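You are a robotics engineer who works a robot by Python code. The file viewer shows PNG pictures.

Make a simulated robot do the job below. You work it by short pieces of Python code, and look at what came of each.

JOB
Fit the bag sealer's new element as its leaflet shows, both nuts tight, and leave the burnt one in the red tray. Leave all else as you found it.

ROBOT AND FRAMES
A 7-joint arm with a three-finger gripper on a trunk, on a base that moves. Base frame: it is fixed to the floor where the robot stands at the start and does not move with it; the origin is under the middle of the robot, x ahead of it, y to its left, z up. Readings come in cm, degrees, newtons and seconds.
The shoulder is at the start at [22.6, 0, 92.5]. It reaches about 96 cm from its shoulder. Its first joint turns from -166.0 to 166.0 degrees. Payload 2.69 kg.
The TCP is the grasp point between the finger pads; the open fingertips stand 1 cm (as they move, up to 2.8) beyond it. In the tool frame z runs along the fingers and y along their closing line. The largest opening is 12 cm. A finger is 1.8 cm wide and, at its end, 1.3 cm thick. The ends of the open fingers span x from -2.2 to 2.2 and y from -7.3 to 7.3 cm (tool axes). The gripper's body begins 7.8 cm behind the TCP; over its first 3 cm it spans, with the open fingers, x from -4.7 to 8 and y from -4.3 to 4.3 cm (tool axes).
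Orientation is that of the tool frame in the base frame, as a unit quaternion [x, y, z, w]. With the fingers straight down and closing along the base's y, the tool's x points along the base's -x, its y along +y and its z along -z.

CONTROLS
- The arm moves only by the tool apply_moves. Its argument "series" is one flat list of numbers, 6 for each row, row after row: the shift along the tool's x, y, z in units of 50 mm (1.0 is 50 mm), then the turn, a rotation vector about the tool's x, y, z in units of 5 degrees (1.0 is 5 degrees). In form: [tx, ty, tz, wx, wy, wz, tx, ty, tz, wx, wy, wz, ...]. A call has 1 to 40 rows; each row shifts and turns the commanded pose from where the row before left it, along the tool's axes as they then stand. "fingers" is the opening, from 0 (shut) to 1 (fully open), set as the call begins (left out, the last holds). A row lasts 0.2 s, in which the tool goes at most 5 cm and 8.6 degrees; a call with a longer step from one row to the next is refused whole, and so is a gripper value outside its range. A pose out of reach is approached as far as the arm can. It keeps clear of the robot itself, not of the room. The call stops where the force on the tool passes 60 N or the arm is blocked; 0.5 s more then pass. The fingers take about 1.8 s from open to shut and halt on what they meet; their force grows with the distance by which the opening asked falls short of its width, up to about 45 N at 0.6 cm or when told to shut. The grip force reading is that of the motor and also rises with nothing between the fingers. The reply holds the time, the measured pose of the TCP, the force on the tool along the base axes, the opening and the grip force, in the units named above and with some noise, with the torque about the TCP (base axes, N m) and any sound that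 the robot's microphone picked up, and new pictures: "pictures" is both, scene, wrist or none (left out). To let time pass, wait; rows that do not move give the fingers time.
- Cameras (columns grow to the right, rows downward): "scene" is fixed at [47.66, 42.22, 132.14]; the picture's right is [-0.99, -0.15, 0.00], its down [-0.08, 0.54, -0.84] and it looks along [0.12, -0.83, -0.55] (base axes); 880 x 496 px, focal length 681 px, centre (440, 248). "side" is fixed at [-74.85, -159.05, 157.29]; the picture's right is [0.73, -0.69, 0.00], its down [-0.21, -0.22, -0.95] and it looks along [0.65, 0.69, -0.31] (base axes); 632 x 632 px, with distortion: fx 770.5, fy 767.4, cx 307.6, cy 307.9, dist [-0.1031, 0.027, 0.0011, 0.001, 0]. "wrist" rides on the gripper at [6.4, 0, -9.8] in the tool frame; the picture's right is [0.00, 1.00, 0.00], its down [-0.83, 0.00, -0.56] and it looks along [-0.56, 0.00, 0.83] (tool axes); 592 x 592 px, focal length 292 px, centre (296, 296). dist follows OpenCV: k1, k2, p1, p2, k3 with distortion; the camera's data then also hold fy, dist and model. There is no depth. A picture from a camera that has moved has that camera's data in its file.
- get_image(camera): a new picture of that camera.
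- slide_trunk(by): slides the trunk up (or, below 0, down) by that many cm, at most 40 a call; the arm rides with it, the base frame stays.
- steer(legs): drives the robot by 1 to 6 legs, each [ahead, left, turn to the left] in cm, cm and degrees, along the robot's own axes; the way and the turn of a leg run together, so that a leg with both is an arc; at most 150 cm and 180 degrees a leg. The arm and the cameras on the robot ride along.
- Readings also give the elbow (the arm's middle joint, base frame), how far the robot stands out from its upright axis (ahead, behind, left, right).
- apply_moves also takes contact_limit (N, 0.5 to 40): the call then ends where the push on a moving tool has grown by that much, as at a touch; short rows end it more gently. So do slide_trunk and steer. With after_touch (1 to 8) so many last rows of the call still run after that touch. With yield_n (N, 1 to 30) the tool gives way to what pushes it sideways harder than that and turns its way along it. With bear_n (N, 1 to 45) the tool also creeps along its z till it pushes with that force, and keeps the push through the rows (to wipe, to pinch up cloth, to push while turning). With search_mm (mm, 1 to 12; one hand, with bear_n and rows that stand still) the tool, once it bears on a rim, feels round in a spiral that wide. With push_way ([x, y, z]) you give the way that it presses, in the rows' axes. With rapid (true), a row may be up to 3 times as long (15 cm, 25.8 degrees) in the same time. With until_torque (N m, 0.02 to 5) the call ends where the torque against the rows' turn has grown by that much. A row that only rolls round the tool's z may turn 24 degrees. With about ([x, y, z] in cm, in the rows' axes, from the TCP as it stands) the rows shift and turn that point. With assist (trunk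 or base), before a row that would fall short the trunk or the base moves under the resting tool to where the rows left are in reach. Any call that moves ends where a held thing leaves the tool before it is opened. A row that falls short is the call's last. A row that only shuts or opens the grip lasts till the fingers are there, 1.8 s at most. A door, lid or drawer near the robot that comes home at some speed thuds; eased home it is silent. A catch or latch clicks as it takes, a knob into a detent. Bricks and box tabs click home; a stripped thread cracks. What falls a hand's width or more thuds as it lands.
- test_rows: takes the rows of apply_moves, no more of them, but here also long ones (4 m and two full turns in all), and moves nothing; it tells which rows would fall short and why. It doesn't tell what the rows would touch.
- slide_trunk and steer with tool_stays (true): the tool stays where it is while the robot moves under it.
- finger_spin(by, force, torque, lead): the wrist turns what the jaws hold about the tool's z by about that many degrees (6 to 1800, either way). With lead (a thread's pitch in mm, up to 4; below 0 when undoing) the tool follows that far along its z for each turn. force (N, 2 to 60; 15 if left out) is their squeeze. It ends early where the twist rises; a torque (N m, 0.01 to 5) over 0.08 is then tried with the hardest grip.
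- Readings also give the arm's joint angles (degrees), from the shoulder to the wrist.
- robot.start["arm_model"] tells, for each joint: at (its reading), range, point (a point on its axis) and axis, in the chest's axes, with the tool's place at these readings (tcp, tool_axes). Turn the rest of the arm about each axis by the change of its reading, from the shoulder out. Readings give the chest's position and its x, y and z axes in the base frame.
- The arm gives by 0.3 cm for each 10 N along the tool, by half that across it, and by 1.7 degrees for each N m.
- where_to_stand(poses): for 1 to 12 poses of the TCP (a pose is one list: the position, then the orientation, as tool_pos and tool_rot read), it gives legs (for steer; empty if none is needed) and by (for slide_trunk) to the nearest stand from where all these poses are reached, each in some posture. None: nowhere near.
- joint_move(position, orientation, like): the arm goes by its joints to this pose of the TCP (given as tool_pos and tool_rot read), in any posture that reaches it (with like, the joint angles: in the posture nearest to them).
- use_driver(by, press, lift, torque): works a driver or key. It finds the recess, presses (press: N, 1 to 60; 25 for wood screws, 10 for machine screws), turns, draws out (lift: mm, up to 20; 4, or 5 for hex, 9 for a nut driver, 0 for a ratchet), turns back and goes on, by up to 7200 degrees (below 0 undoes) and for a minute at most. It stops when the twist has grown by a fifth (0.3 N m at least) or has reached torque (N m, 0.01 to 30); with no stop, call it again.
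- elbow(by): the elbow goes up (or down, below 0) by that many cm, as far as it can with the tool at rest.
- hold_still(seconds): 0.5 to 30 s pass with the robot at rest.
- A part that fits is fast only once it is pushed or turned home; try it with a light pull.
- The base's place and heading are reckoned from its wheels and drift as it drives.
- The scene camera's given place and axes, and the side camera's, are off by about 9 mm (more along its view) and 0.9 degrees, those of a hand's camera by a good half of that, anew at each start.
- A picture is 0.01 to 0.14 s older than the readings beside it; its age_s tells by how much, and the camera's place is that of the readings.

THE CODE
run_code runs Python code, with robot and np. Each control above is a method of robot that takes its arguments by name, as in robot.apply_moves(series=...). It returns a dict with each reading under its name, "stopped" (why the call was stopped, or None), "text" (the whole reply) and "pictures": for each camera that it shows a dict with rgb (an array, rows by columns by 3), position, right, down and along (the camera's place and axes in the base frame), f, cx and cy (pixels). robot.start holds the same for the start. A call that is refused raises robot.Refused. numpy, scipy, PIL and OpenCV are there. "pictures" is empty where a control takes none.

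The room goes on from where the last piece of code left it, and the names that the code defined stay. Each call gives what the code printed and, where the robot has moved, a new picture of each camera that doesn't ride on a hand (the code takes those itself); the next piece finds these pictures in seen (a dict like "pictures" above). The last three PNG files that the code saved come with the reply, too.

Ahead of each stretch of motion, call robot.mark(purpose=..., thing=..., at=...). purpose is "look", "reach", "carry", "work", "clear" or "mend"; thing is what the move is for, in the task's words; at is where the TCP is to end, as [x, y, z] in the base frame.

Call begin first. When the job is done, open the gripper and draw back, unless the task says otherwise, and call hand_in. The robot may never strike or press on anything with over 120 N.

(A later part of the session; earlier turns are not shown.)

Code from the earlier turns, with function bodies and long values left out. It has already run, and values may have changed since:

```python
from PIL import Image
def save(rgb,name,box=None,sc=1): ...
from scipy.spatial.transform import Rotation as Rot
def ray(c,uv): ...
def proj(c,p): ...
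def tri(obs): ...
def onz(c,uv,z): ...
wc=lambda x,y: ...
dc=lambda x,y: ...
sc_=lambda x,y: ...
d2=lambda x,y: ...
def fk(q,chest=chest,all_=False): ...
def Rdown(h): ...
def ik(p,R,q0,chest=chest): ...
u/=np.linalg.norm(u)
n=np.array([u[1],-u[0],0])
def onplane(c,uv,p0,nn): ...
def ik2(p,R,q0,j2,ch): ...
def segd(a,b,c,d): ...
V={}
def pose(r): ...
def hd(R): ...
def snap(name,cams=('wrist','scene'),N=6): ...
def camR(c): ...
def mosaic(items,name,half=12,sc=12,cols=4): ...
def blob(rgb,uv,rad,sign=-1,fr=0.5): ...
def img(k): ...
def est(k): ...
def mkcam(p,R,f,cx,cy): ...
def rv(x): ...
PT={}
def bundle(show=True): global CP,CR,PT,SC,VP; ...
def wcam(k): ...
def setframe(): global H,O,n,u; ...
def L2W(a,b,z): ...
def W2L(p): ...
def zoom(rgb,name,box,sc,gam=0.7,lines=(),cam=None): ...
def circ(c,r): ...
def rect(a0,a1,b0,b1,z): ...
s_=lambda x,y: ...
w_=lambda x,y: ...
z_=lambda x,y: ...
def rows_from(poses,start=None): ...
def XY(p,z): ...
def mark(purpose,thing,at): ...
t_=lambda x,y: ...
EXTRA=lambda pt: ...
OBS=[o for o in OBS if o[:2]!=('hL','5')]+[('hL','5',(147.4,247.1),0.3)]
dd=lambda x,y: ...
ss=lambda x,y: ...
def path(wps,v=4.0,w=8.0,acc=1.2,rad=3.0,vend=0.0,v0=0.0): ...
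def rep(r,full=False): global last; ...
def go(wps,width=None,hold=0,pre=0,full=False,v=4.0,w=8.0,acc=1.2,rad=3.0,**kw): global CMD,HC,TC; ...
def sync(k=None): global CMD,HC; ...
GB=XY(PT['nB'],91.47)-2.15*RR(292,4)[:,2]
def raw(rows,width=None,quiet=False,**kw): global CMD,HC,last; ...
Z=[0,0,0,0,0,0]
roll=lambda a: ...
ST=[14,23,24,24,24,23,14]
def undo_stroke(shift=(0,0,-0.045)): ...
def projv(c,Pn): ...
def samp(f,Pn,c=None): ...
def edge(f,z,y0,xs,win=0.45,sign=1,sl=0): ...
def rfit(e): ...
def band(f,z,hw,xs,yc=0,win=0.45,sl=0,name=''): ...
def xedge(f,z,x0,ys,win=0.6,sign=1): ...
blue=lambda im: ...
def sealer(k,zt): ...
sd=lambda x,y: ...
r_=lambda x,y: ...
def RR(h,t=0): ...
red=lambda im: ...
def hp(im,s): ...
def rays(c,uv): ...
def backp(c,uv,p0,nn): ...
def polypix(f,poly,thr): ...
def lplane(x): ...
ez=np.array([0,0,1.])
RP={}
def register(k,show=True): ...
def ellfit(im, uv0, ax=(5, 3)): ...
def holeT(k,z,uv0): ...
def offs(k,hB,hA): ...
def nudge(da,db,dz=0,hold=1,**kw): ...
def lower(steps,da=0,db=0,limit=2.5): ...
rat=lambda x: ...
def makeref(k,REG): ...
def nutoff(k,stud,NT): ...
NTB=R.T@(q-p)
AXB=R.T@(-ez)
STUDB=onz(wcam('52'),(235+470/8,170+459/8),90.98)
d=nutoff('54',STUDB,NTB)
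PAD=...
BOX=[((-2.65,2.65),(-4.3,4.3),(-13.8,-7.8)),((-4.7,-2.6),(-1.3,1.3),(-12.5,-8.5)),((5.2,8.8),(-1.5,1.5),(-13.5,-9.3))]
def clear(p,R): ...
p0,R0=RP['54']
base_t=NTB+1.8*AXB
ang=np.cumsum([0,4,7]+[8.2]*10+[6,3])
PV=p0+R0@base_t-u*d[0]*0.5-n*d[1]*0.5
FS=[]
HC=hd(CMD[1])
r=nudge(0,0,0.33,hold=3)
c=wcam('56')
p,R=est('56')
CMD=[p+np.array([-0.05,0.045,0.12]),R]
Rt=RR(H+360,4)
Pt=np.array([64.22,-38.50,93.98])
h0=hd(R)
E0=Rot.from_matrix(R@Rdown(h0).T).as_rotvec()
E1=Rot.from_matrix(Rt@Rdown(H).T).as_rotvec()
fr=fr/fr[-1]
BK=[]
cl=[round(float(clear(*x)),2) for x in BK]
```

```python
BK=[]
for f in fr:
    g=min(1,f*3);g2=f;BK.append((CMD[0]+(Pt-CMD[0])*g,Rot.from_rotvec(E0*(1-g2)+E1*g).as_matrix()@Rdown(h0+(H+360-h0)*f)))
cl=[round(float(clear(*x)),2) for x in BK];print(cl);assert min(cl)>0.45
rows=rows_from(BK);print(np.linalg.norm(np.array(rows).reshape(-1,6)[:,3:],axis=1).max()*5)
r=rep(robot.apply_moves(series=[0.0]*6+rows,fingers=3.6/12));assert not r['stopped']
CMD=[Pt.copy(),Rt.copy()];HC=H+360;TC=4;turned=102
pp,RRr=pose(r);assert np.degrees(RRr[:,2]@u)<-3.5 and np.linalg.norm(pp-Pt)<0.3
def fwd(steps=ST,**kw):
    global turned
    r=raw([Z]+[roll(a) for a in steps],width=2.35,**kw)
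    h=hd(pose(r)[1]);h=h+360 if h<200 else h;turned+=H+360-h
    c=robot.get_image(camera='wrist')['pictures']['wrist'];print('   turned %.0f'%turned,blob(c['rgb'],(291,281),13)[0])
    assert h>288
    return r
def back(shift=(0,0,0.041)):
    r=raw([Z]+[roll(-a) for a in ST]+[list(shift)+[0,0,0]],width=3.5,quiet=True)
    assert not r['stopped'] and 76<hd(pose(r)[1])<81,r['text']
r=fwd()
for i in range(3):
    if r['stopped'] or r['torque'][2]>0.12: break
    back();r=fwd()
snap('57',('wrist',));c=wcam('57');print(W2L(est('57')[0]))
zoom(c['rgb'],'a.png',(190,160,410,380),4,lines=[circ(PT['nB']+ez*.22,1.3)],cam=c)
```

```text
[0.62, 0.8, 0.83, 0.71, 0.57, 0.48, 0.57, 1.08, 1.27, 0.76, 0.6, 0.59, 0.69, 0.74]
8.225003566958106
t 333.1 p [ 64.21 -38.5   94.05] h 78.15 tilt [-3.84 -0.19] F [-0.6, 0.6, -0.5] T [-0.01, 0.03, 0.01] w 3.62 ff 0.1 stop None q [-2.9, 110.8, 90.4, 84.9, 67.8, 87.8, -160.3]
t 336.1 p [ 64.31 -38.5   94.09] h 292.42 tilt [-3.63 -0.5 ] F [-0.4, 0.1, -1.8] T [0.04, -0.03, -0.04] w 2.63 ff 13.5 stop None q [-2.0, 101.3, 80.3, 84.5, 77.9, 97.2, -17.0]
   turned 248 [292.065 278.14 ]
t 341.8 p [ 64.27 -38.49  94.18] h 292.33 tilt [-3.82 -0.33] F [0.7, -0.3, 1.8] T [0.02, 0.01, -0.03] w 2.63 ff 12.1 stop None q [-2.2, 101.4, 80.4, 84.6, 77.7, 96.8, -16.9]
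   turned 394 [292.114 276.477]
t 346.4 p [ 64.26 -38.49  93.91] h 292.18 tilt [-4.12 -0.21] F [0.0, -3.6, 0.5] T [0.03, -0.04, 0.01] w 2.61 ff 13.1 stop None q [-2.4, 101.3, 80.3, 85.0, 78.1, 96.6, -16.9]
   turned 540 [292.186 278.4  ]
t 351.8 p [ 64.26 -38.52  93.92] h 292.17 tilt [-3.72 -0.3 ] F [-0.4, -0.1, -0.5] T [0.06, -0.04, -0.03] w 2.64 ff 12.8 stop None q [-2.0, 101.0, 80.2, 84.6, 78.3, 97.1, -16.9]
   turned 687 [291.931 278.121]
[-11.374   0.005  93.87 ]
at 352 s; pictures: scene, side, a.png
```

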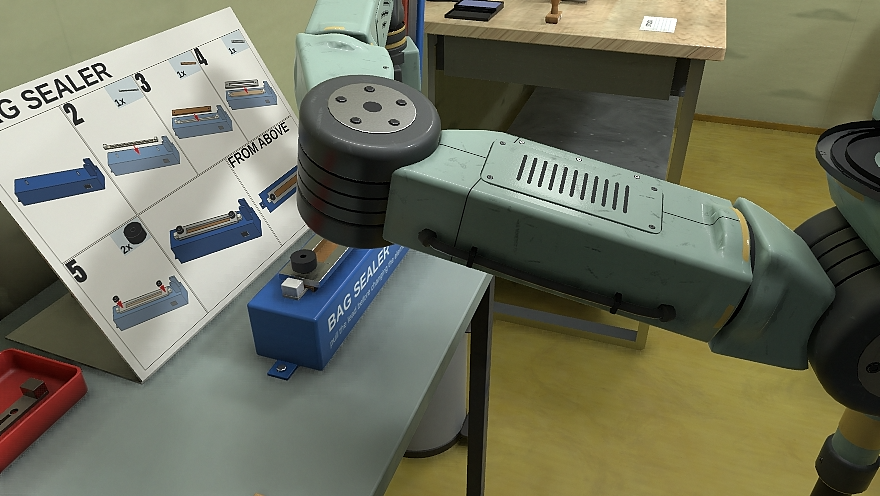

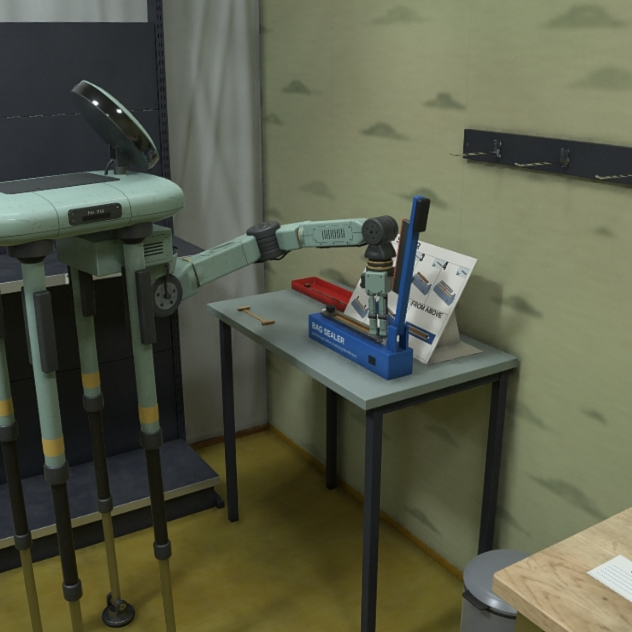

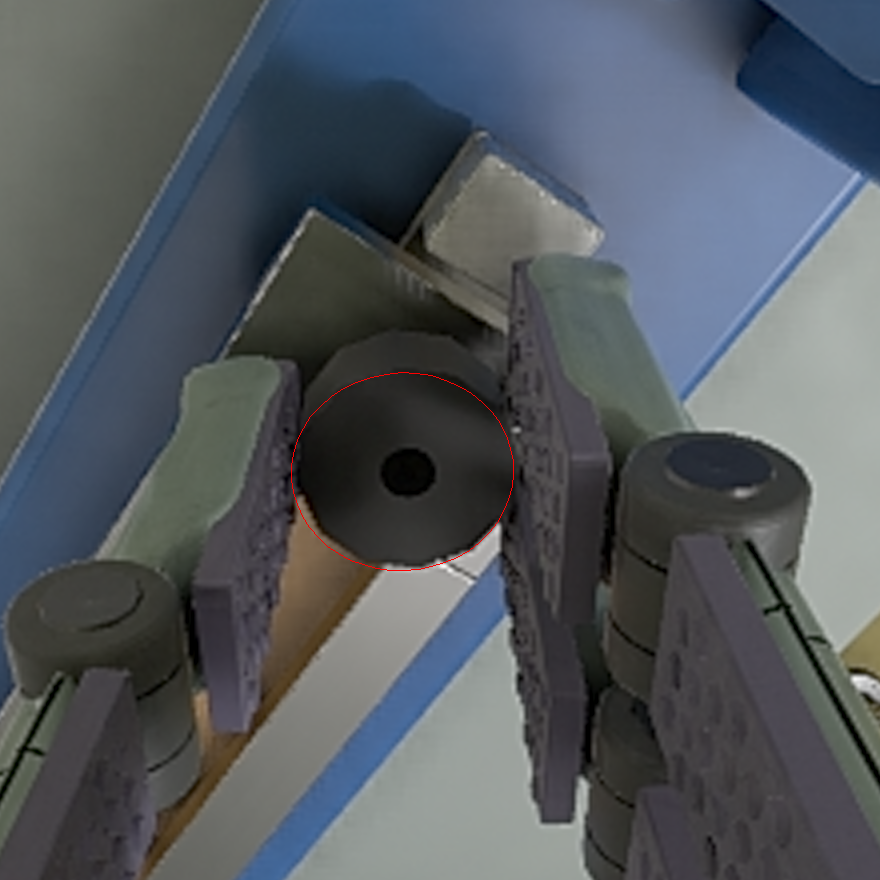

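```python
for i in range(8):
    back((0,0,0.07 if i==0 else (0.041 if turned<1400 else 0.0)))
    if turned<1200: r=fwd()
    else: r=fwd([10,16,16,16,16,16,16,16,14,10],until_torque=0.12)
    if r['stopped'] or r['torque'][2]>0.1: break
print(r['text'])
snap('58',('wrist',));c=wcam('58');print(W2L(est('58')[0]),hd(est('58')[1]))
zoom(c['rgb'],'a.png',(190,160,410,380),4,lines=[circ(PT['nB'],1.3)],cam=c)
```

```text
t 356.9 p [ 64.24 -38.49  93.89] h 292.50 tilt [-3.93 -0.37] F [0.5, -0.7, -0.6] T [0.0, 0.04, 0.02] w 2.62 ff 16.1 stop None q [-2.1, 100.7, 79.7, 84.8, 78.6, 97.3, -17.4]
   turned 833 [291.782 277.529]
t 361.4 p [ 64.34 -38.41  93.84] h 292.33 tilt [-3.82 -0.33] F [-0.7, -0.4, 0.0] T [0.06, -0.1, 0.02] w 2.61 ff 12.8 stop None q [-2.1, 101.1, 80.2, 84.7, 78.2, 97.1, -17.2]
   turned 979 [291.36  277.164]
t 366.4 p [ 64.31 -38.44  93.7 ] h 292.34 tilt [-4.1  -0.57] F [0.5, 1.7, -4.4] T [0.06, 0.03, 0.01] w 2.59 ff 15.6 stop None q [-2.2, 100.1, 79.4, 85.1, 79.0, 97.5, -17.2]
   turned 1125 [291.591 279.072]
t 372.5 p [ 64.22 -38.45  93.71] h 292.59 tilt [-3.78 -0.43] F [-1.3, 0.2, -0.8] T [-0.02, -0.02, 0.03] w 2.64 ff 16.2 stop None q [-2.1, 100.6, 80.1, 84.8, 78.5, 97.1, -17.3]
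   turned 1271 [291.528 278.013]
t 377.6 p [ 64.18 -38.42  93.63] h 292.34 tilt [-4.17 -0.1 ] F [3.5, -1.6, -0.3] T [-0.06, -0.09, 0.04] w 2.66 ff 13.8 stop None q [-2.4, 100.3, 79.6, 85.5, 79.2, 97.1, -17.4]
   turned 1417 [288.069 277.777]
t 382.5 p [ 64.03 -38.48  93.66] h 57.26 tilt [-3.99 -0.83] F [0.1, 0.4, 0.1] T [-0.01, -0.05, -0.07] w 2.61 ff 15.8 stop stopped in row 4: the torque grew by the amount asked; the commanded pose is now the measured one q [-2.9, 108.1, 88.2, 84.8, 70.2, 89.9, -140.1]
   turned 1438 [291.661 278.528]
time_s: 382.5
tool_pos: [64.03, -38.48, 93.66]
tool_rot: [0.877, 0.479, -0.028, 0.022]
force: [0.1, 0.4, 0.1]
torque: [-0.01, -0.05, -0.07]
grip_width: 2.61
finger_force: 15.8
joint angles: [-2.9, 108.1, 88.2, 84.8, 70.2, 89.9, -140.1]
elbow: [57.09, -2.17, 114.25]
joints allow a turn about the tool's z of: [310.0, -40.0]
trunk travel left (down, up): [-60.5, 0.9]
robot x, y, heading: [0.13, 0.17, -0.1]
stands out: [70.1, 30.6, 30.6, 42.7]
chest position: [12.59, 0.09, 102.73]
chest axes: [[1.0, 0.0, 0.0], [0.0, 1.0, 0.0], [0.0, 0.0, 1.0]]
stopped in row 4: the torque grew by the amount asked; the commanded pose is now the measured one
[-11.352  -0.172  93.619] 57.33799001795596
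at 383 s; pictures: scene, side, a.png
```

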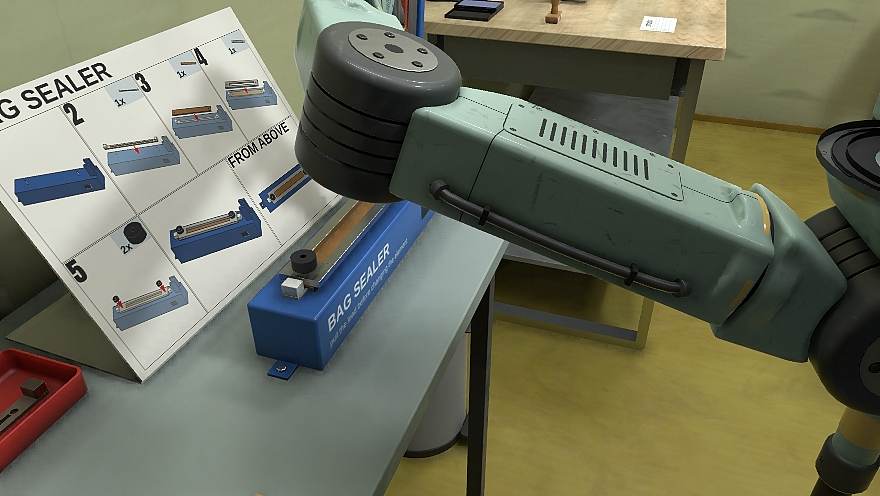

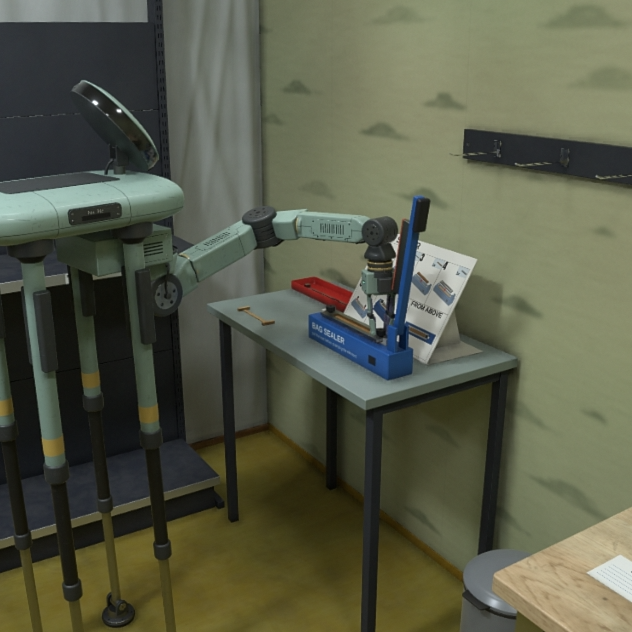

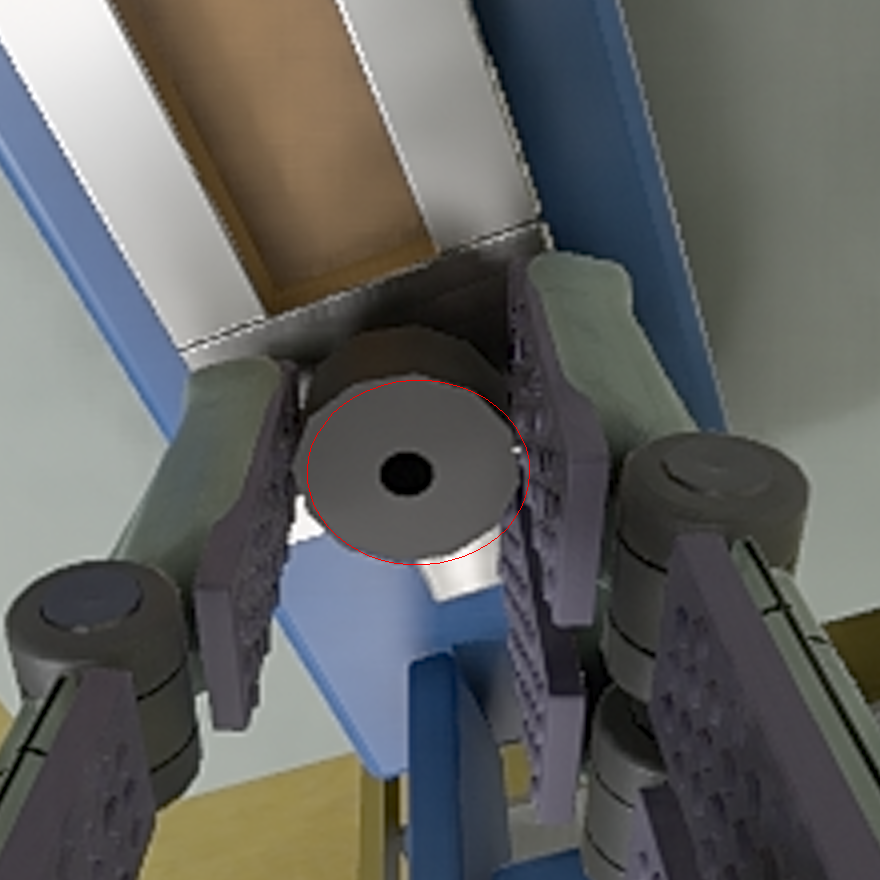

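```python
HC=417;sync('58')
print(min(clear(CMD[0],CMD[1]@rv([0,0,a])) for a in range(0,40,2)))
r=raw([Z,Z]+[roll(1.0)]*36,width=1.8,until_torque=0.5)
print(r['text'])
snap('59',('wrist',));c=wcam('59');print(W2L(est('59')[0]),hd(est('59')[1]))
zoom(c['rgb'],'a.png',(190,160,410,380),4,lines=[circ(PT['nB'],1.3)],cam=c)
```

```text
0.4268384863238273
t 392.2 p [ 64.04 -38.46  93.63] h 22.09 tilt [-3.44 -0.8 ] F [0.7, 1.9, 0.3] T [0.28, 0.17, 0.38] w 2.61 ff 43.3 stop None q [-2.4, 106.0, 86.0, 84.5, 72.7, 92.4, -105.7]
time_s: 392.2
tool_pos: [64.04, -38.46, 93.63]
tool_rot: [0.981, 0.192, -0.018, 0.025]
force: [0.7, 1.9, 0.3]
torque: [0.28, 0.17, 0.38]
grip_width: 2.61
finger_force: 43.3
joint angles: [-2.4, 106.0, 86.0, 84.5, 72.7, 92.4, -105.7]
elbow: [57.18, -2.21, 113.13]
joints allow a turn about the tool's z of: [280.0, -70.0]
trunk travel left (down, up): [-60.5, 0.9]
robot x, y, heading: [0.13, 0.17, -0.1]
stands out: [73.0, 30.6, 30.6, 42.9]
chest position: [12.6, 0.11, 102.73]
chest axes: [[1.0, 0.0002, -0.0001], [-0.0002, 1.0, -0.0001], [0.0001, 0.0001, 1.0]]
[-11.329  -0.12   93.606] 22.17149049109815
at 392 s; pictures: scene, side, a.png
```

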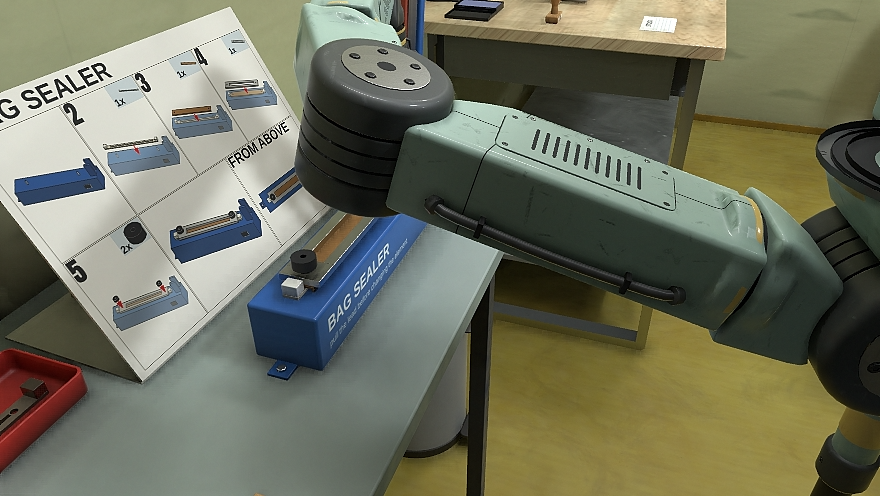

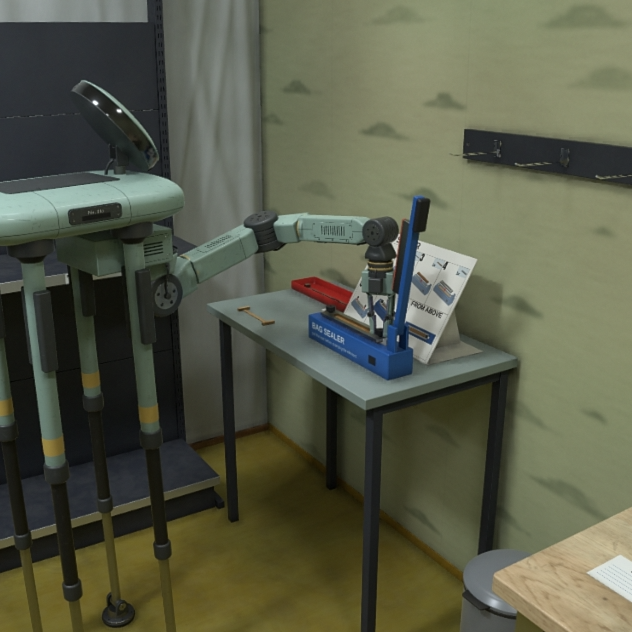

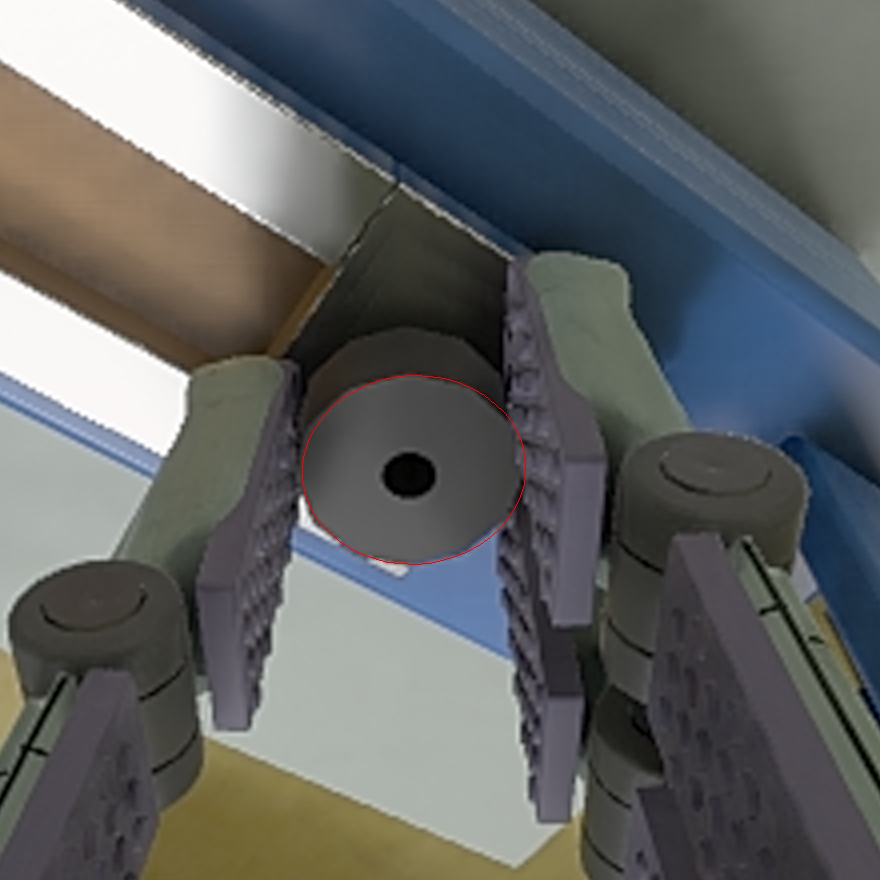

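```python
print(clear(*est('59')))
r=raw([roll(2.0)]*9,until_torque=0.14)
print(r['text'])
snap('60',('wrist',));c=wcam('60');print(W2L(est('60')[0]),hd(est('60')[1]))
M=Image.new('RGB',(1440,480))
for i,k in enumerate(['58','59','60']):
    zoom(V[k]['wrist']['rgb'],'t.png',(252,235,332,315),6,gam=0.5);M.paste(Image.open('t.png'),(480*i,0))
import os;os.remove('t.png');M.save('a.png')
```

```text
0.35831594585757776
t 395.5 p [ 64.06 -38.49  93.64] h 4.43 tilt [-3.25 -0.74] F [0.8, -0.3, 0.2] T [0.34, 0.1, 0.39] w 2.61 ff 42.6 stop None q [-2.2, 105.0, 84.9, 84.3, 73.7, 93.5, -88.2]
time_s: 395.5
tool_pos: [64.06, -38.49, 93.64]
tool_rot: [0.999, 0.039, -0.013, 0.026]
force: [0.8, -0.3, 0.2]
torque: [0.34, 0.1, 0.39]
grip_width: 2.61
finger_force: 42.6
joint angles: [-2.2, 105.0, 84.9, 84.3, 73.7, 93.5, -88.2]
elbow: [57.27, -2.0, 112.52]
joints allow a turn about the tool's z of: [260.0, -90.0]
trunk travel left (down, up): [-60.5, 0.9]
robot x, y, heading: [0.13, 0.17, -0.1]
stands out: [73.3, 30.6, 30.6, 42.4]
chest position: [12.59, 0.09, 102.73]
chest axes: [[1.0, -0.0001, -0.0001], [0.0001, 1.0, 0.0], [0.0001, 0.0, 1.0]]
[-11.366  -0.153  93.62 ] 4.4738322293922
at 395 s; pictures: scene, side, a.png
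```

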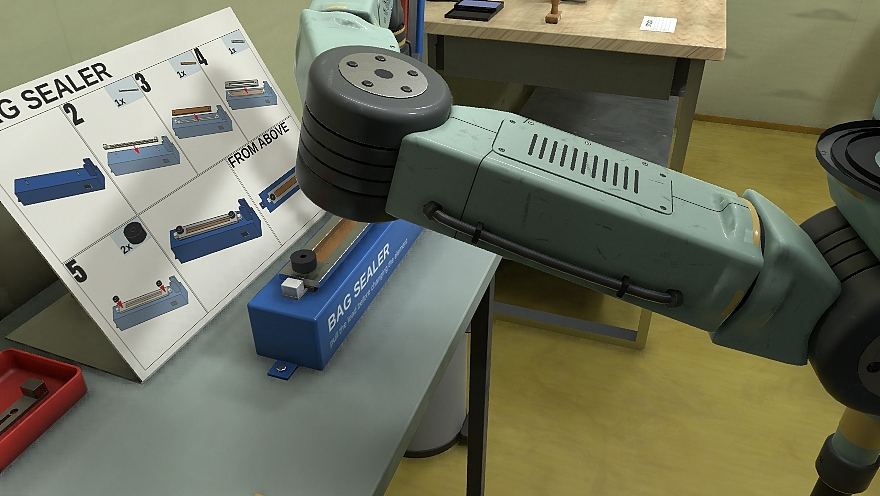

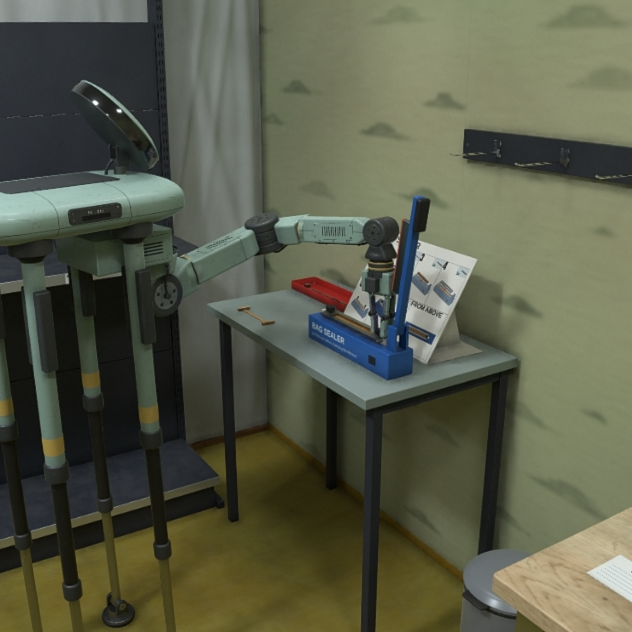

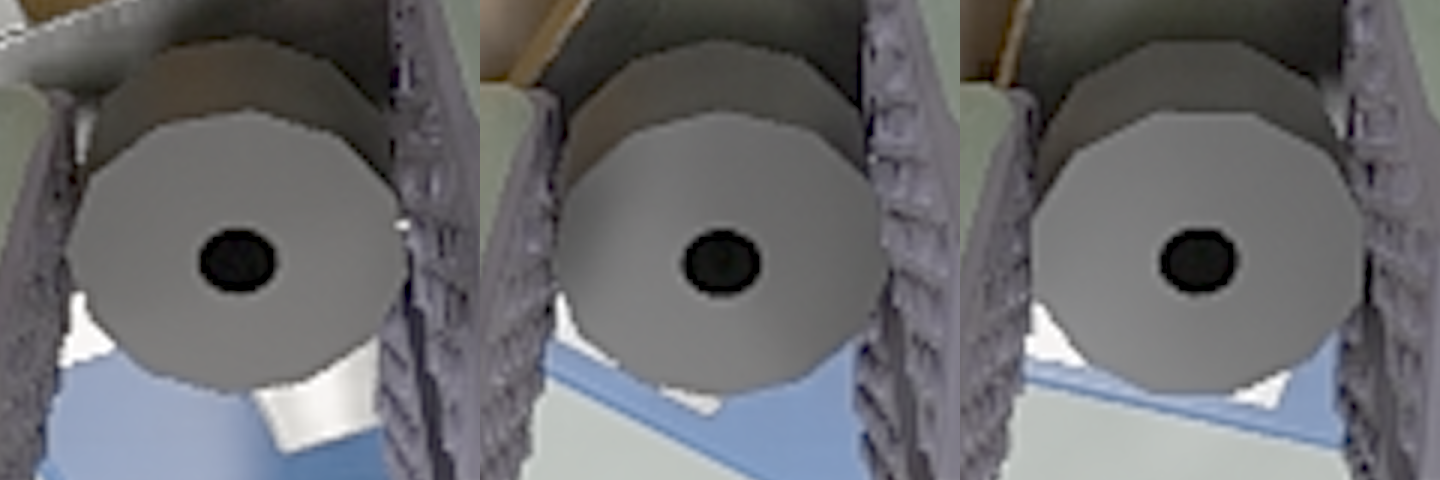

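```python
HC=364.4;TC=3.6;sync('60');CMD[1]=rv(-n*0.5)@CMD[1]
END=L2W(2,-17,104)
mark('clear','right nut',END)
go([],width=4.2,pre=1)
go([(XY(CMD[0]+u*0.6,98),HC,4),(END,HC+5,0)],v=3,acc=0.5,rad=2.5)
snap('61',('wrist','scene','side'))
S=V['61']['scene']['rgb'];print(blob(S,(303,256.4),4.5)[0],blob(S,(390.1,163.7),4)[0],[o[2] for o in OBS if o[0] in('nA','nB') and o[1]=='S'])
M=Image.new('RGB',(1440,960))
for i,(k,P0) in enumerate([('3','nA'),('49','nA'),('7','nB'),('58','nB'),('59','nB'),('60','nB')]):
    c=wcam(k);cen=onz(c,blob(c['rgb'],proj(c,PT[P0]),13)[0],92.1);g=np.linspace(-1.6,1.6,480)
    G=cen+g[None,:,None]*n-g[:,None,None]*u
    t=np.stack([samp(c['rgb'][...,j],G,c) for j in range(3)],-1);M.paste(Image.fromarray((np.clip(t/160,0,1)**.5*255).astype(np.uint8)),(480*(i%3),480*(i//3)))
M.save('a.png')
zoom(V['61']['side']['rgb'],'b.png',(200,180,520,420),4)
zoom(S,'c.png',(0,140,480,496),3)
```

```text
t 396.2 p [ 64.01 -38.53  93.65] h 3.38 tilt [-3.85 -0.86] F [-0.7, 0.7, -0.5] T [0.01, 0.02, -0.01] w 4.2 ff 0.0 stop None q [-2.5, 104.8, 84.7, 84.6, 73.8, 93.2, -87.2]
    mean force [-0.05, -0.1, 0.03]
   rows 1 local [-11.408  -0.143  93.536] err [ 0.001 -0.043 -0.083] dh -1.09 -1.09
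t 399.7 p [ 50.38 -21.91 103.99] h 8.49 tilt [-0.27  0.31] F [-0.3, 0.9, 0.0] T [0.0, 0.01, -0.02] w 4.2 ff 0.1 stop None q [-29.4, 113.2, 62.0, 118.2, 56.1, 101.0, -106.6]
   rows 15 local [  2.135 -16.888 103.76 ] err [ 0.137  0.11  -0.24 ] dh -0.98 -0.93
[303.025 256.392] [391.084 163.277] [(np.float64(303.1258814102564), np.float64(256.3526175213675)), (np.float64(390.10227214624433), np.float64(163.71925067341274))]
at 400 s; pictures: scene, side, a.png, b.png, c.png
```

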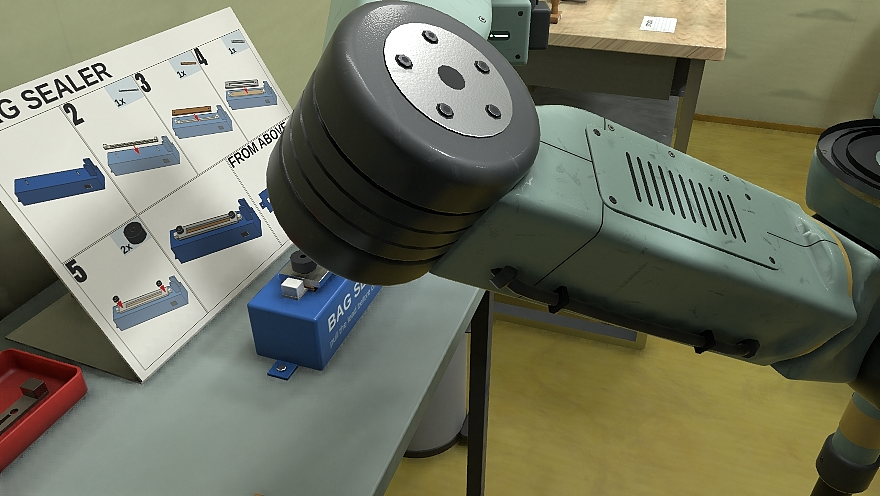

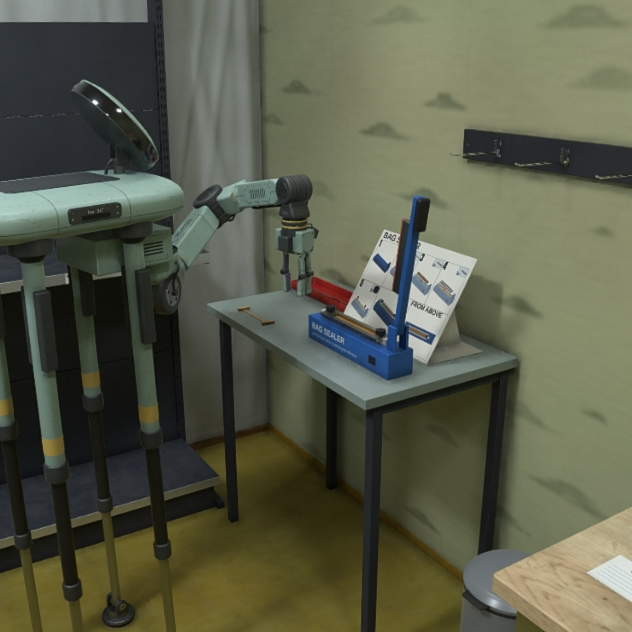

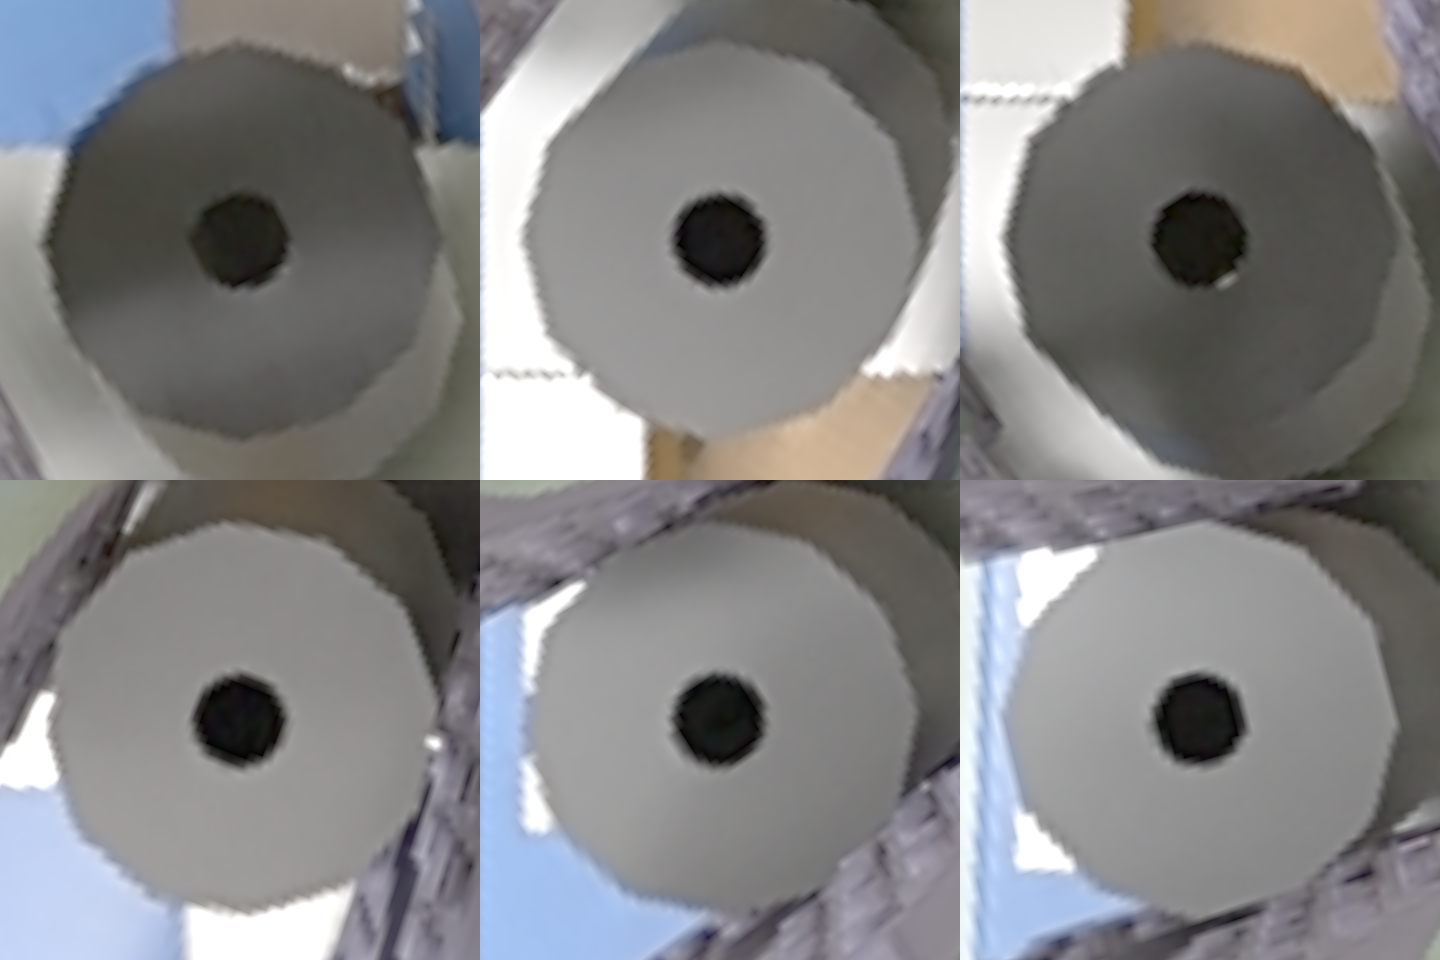

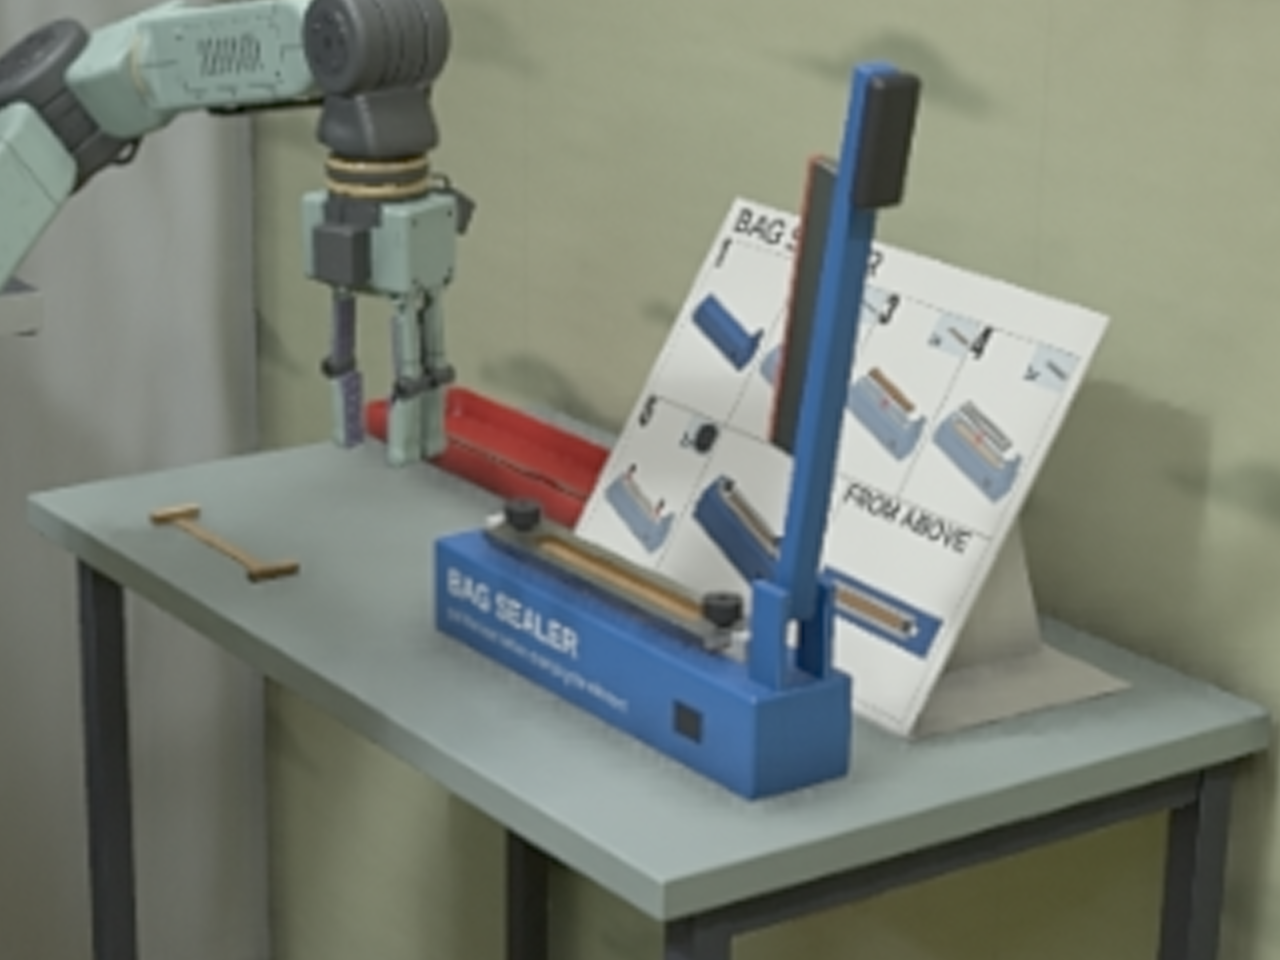

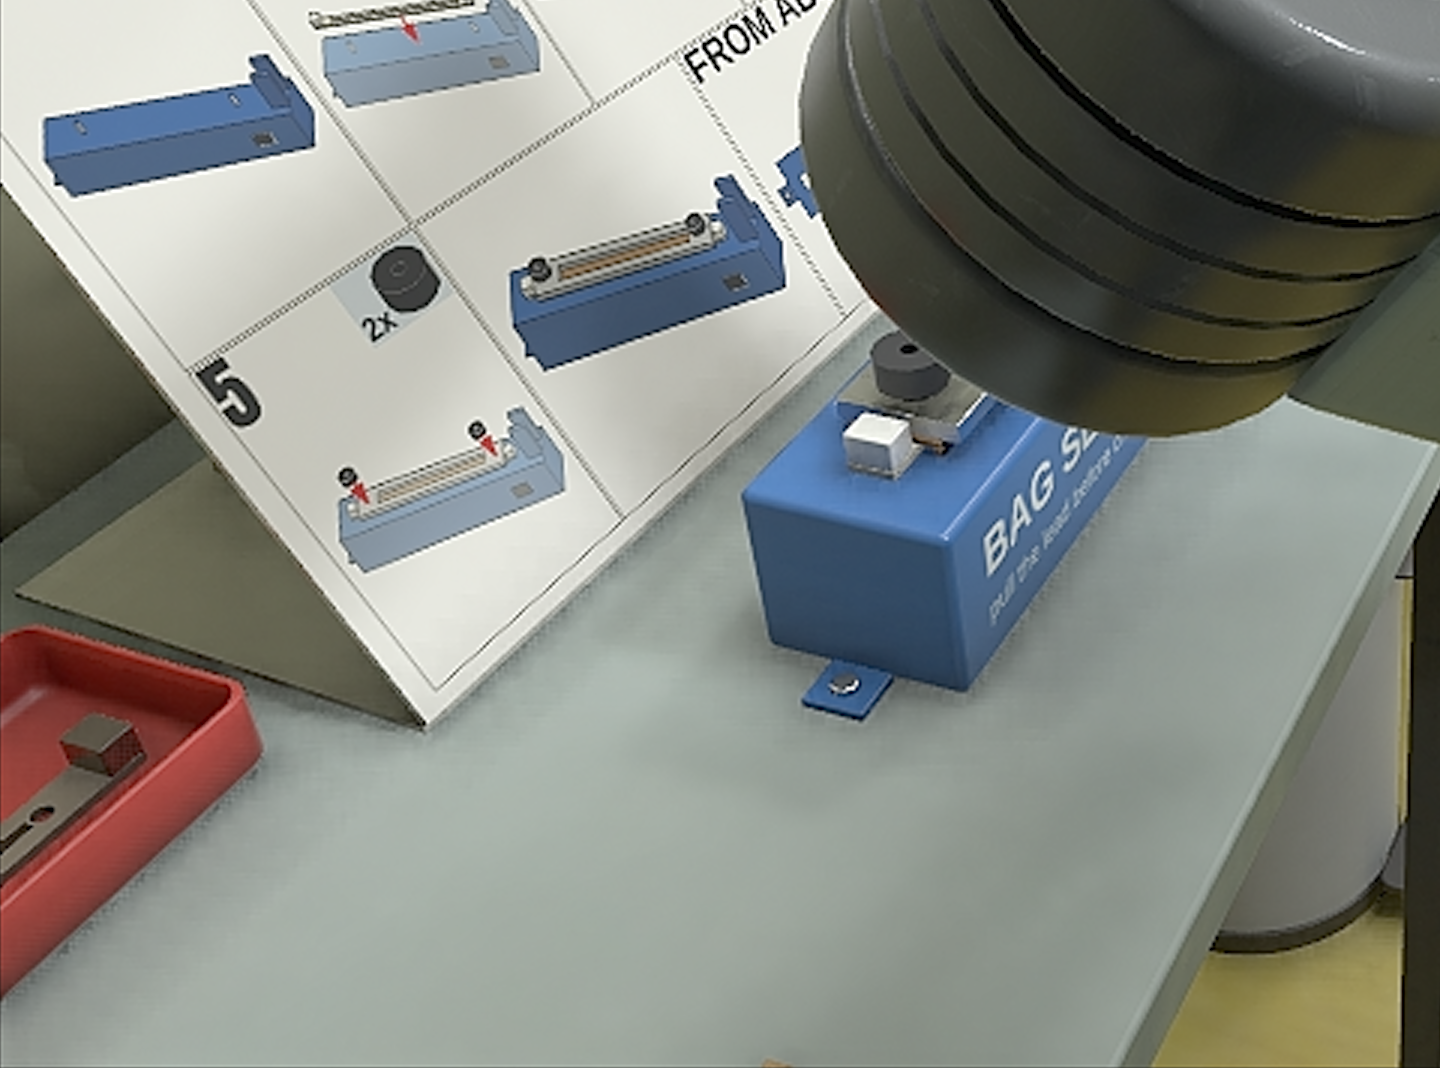

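Request:
hand_in()

```text
Handed in.
```

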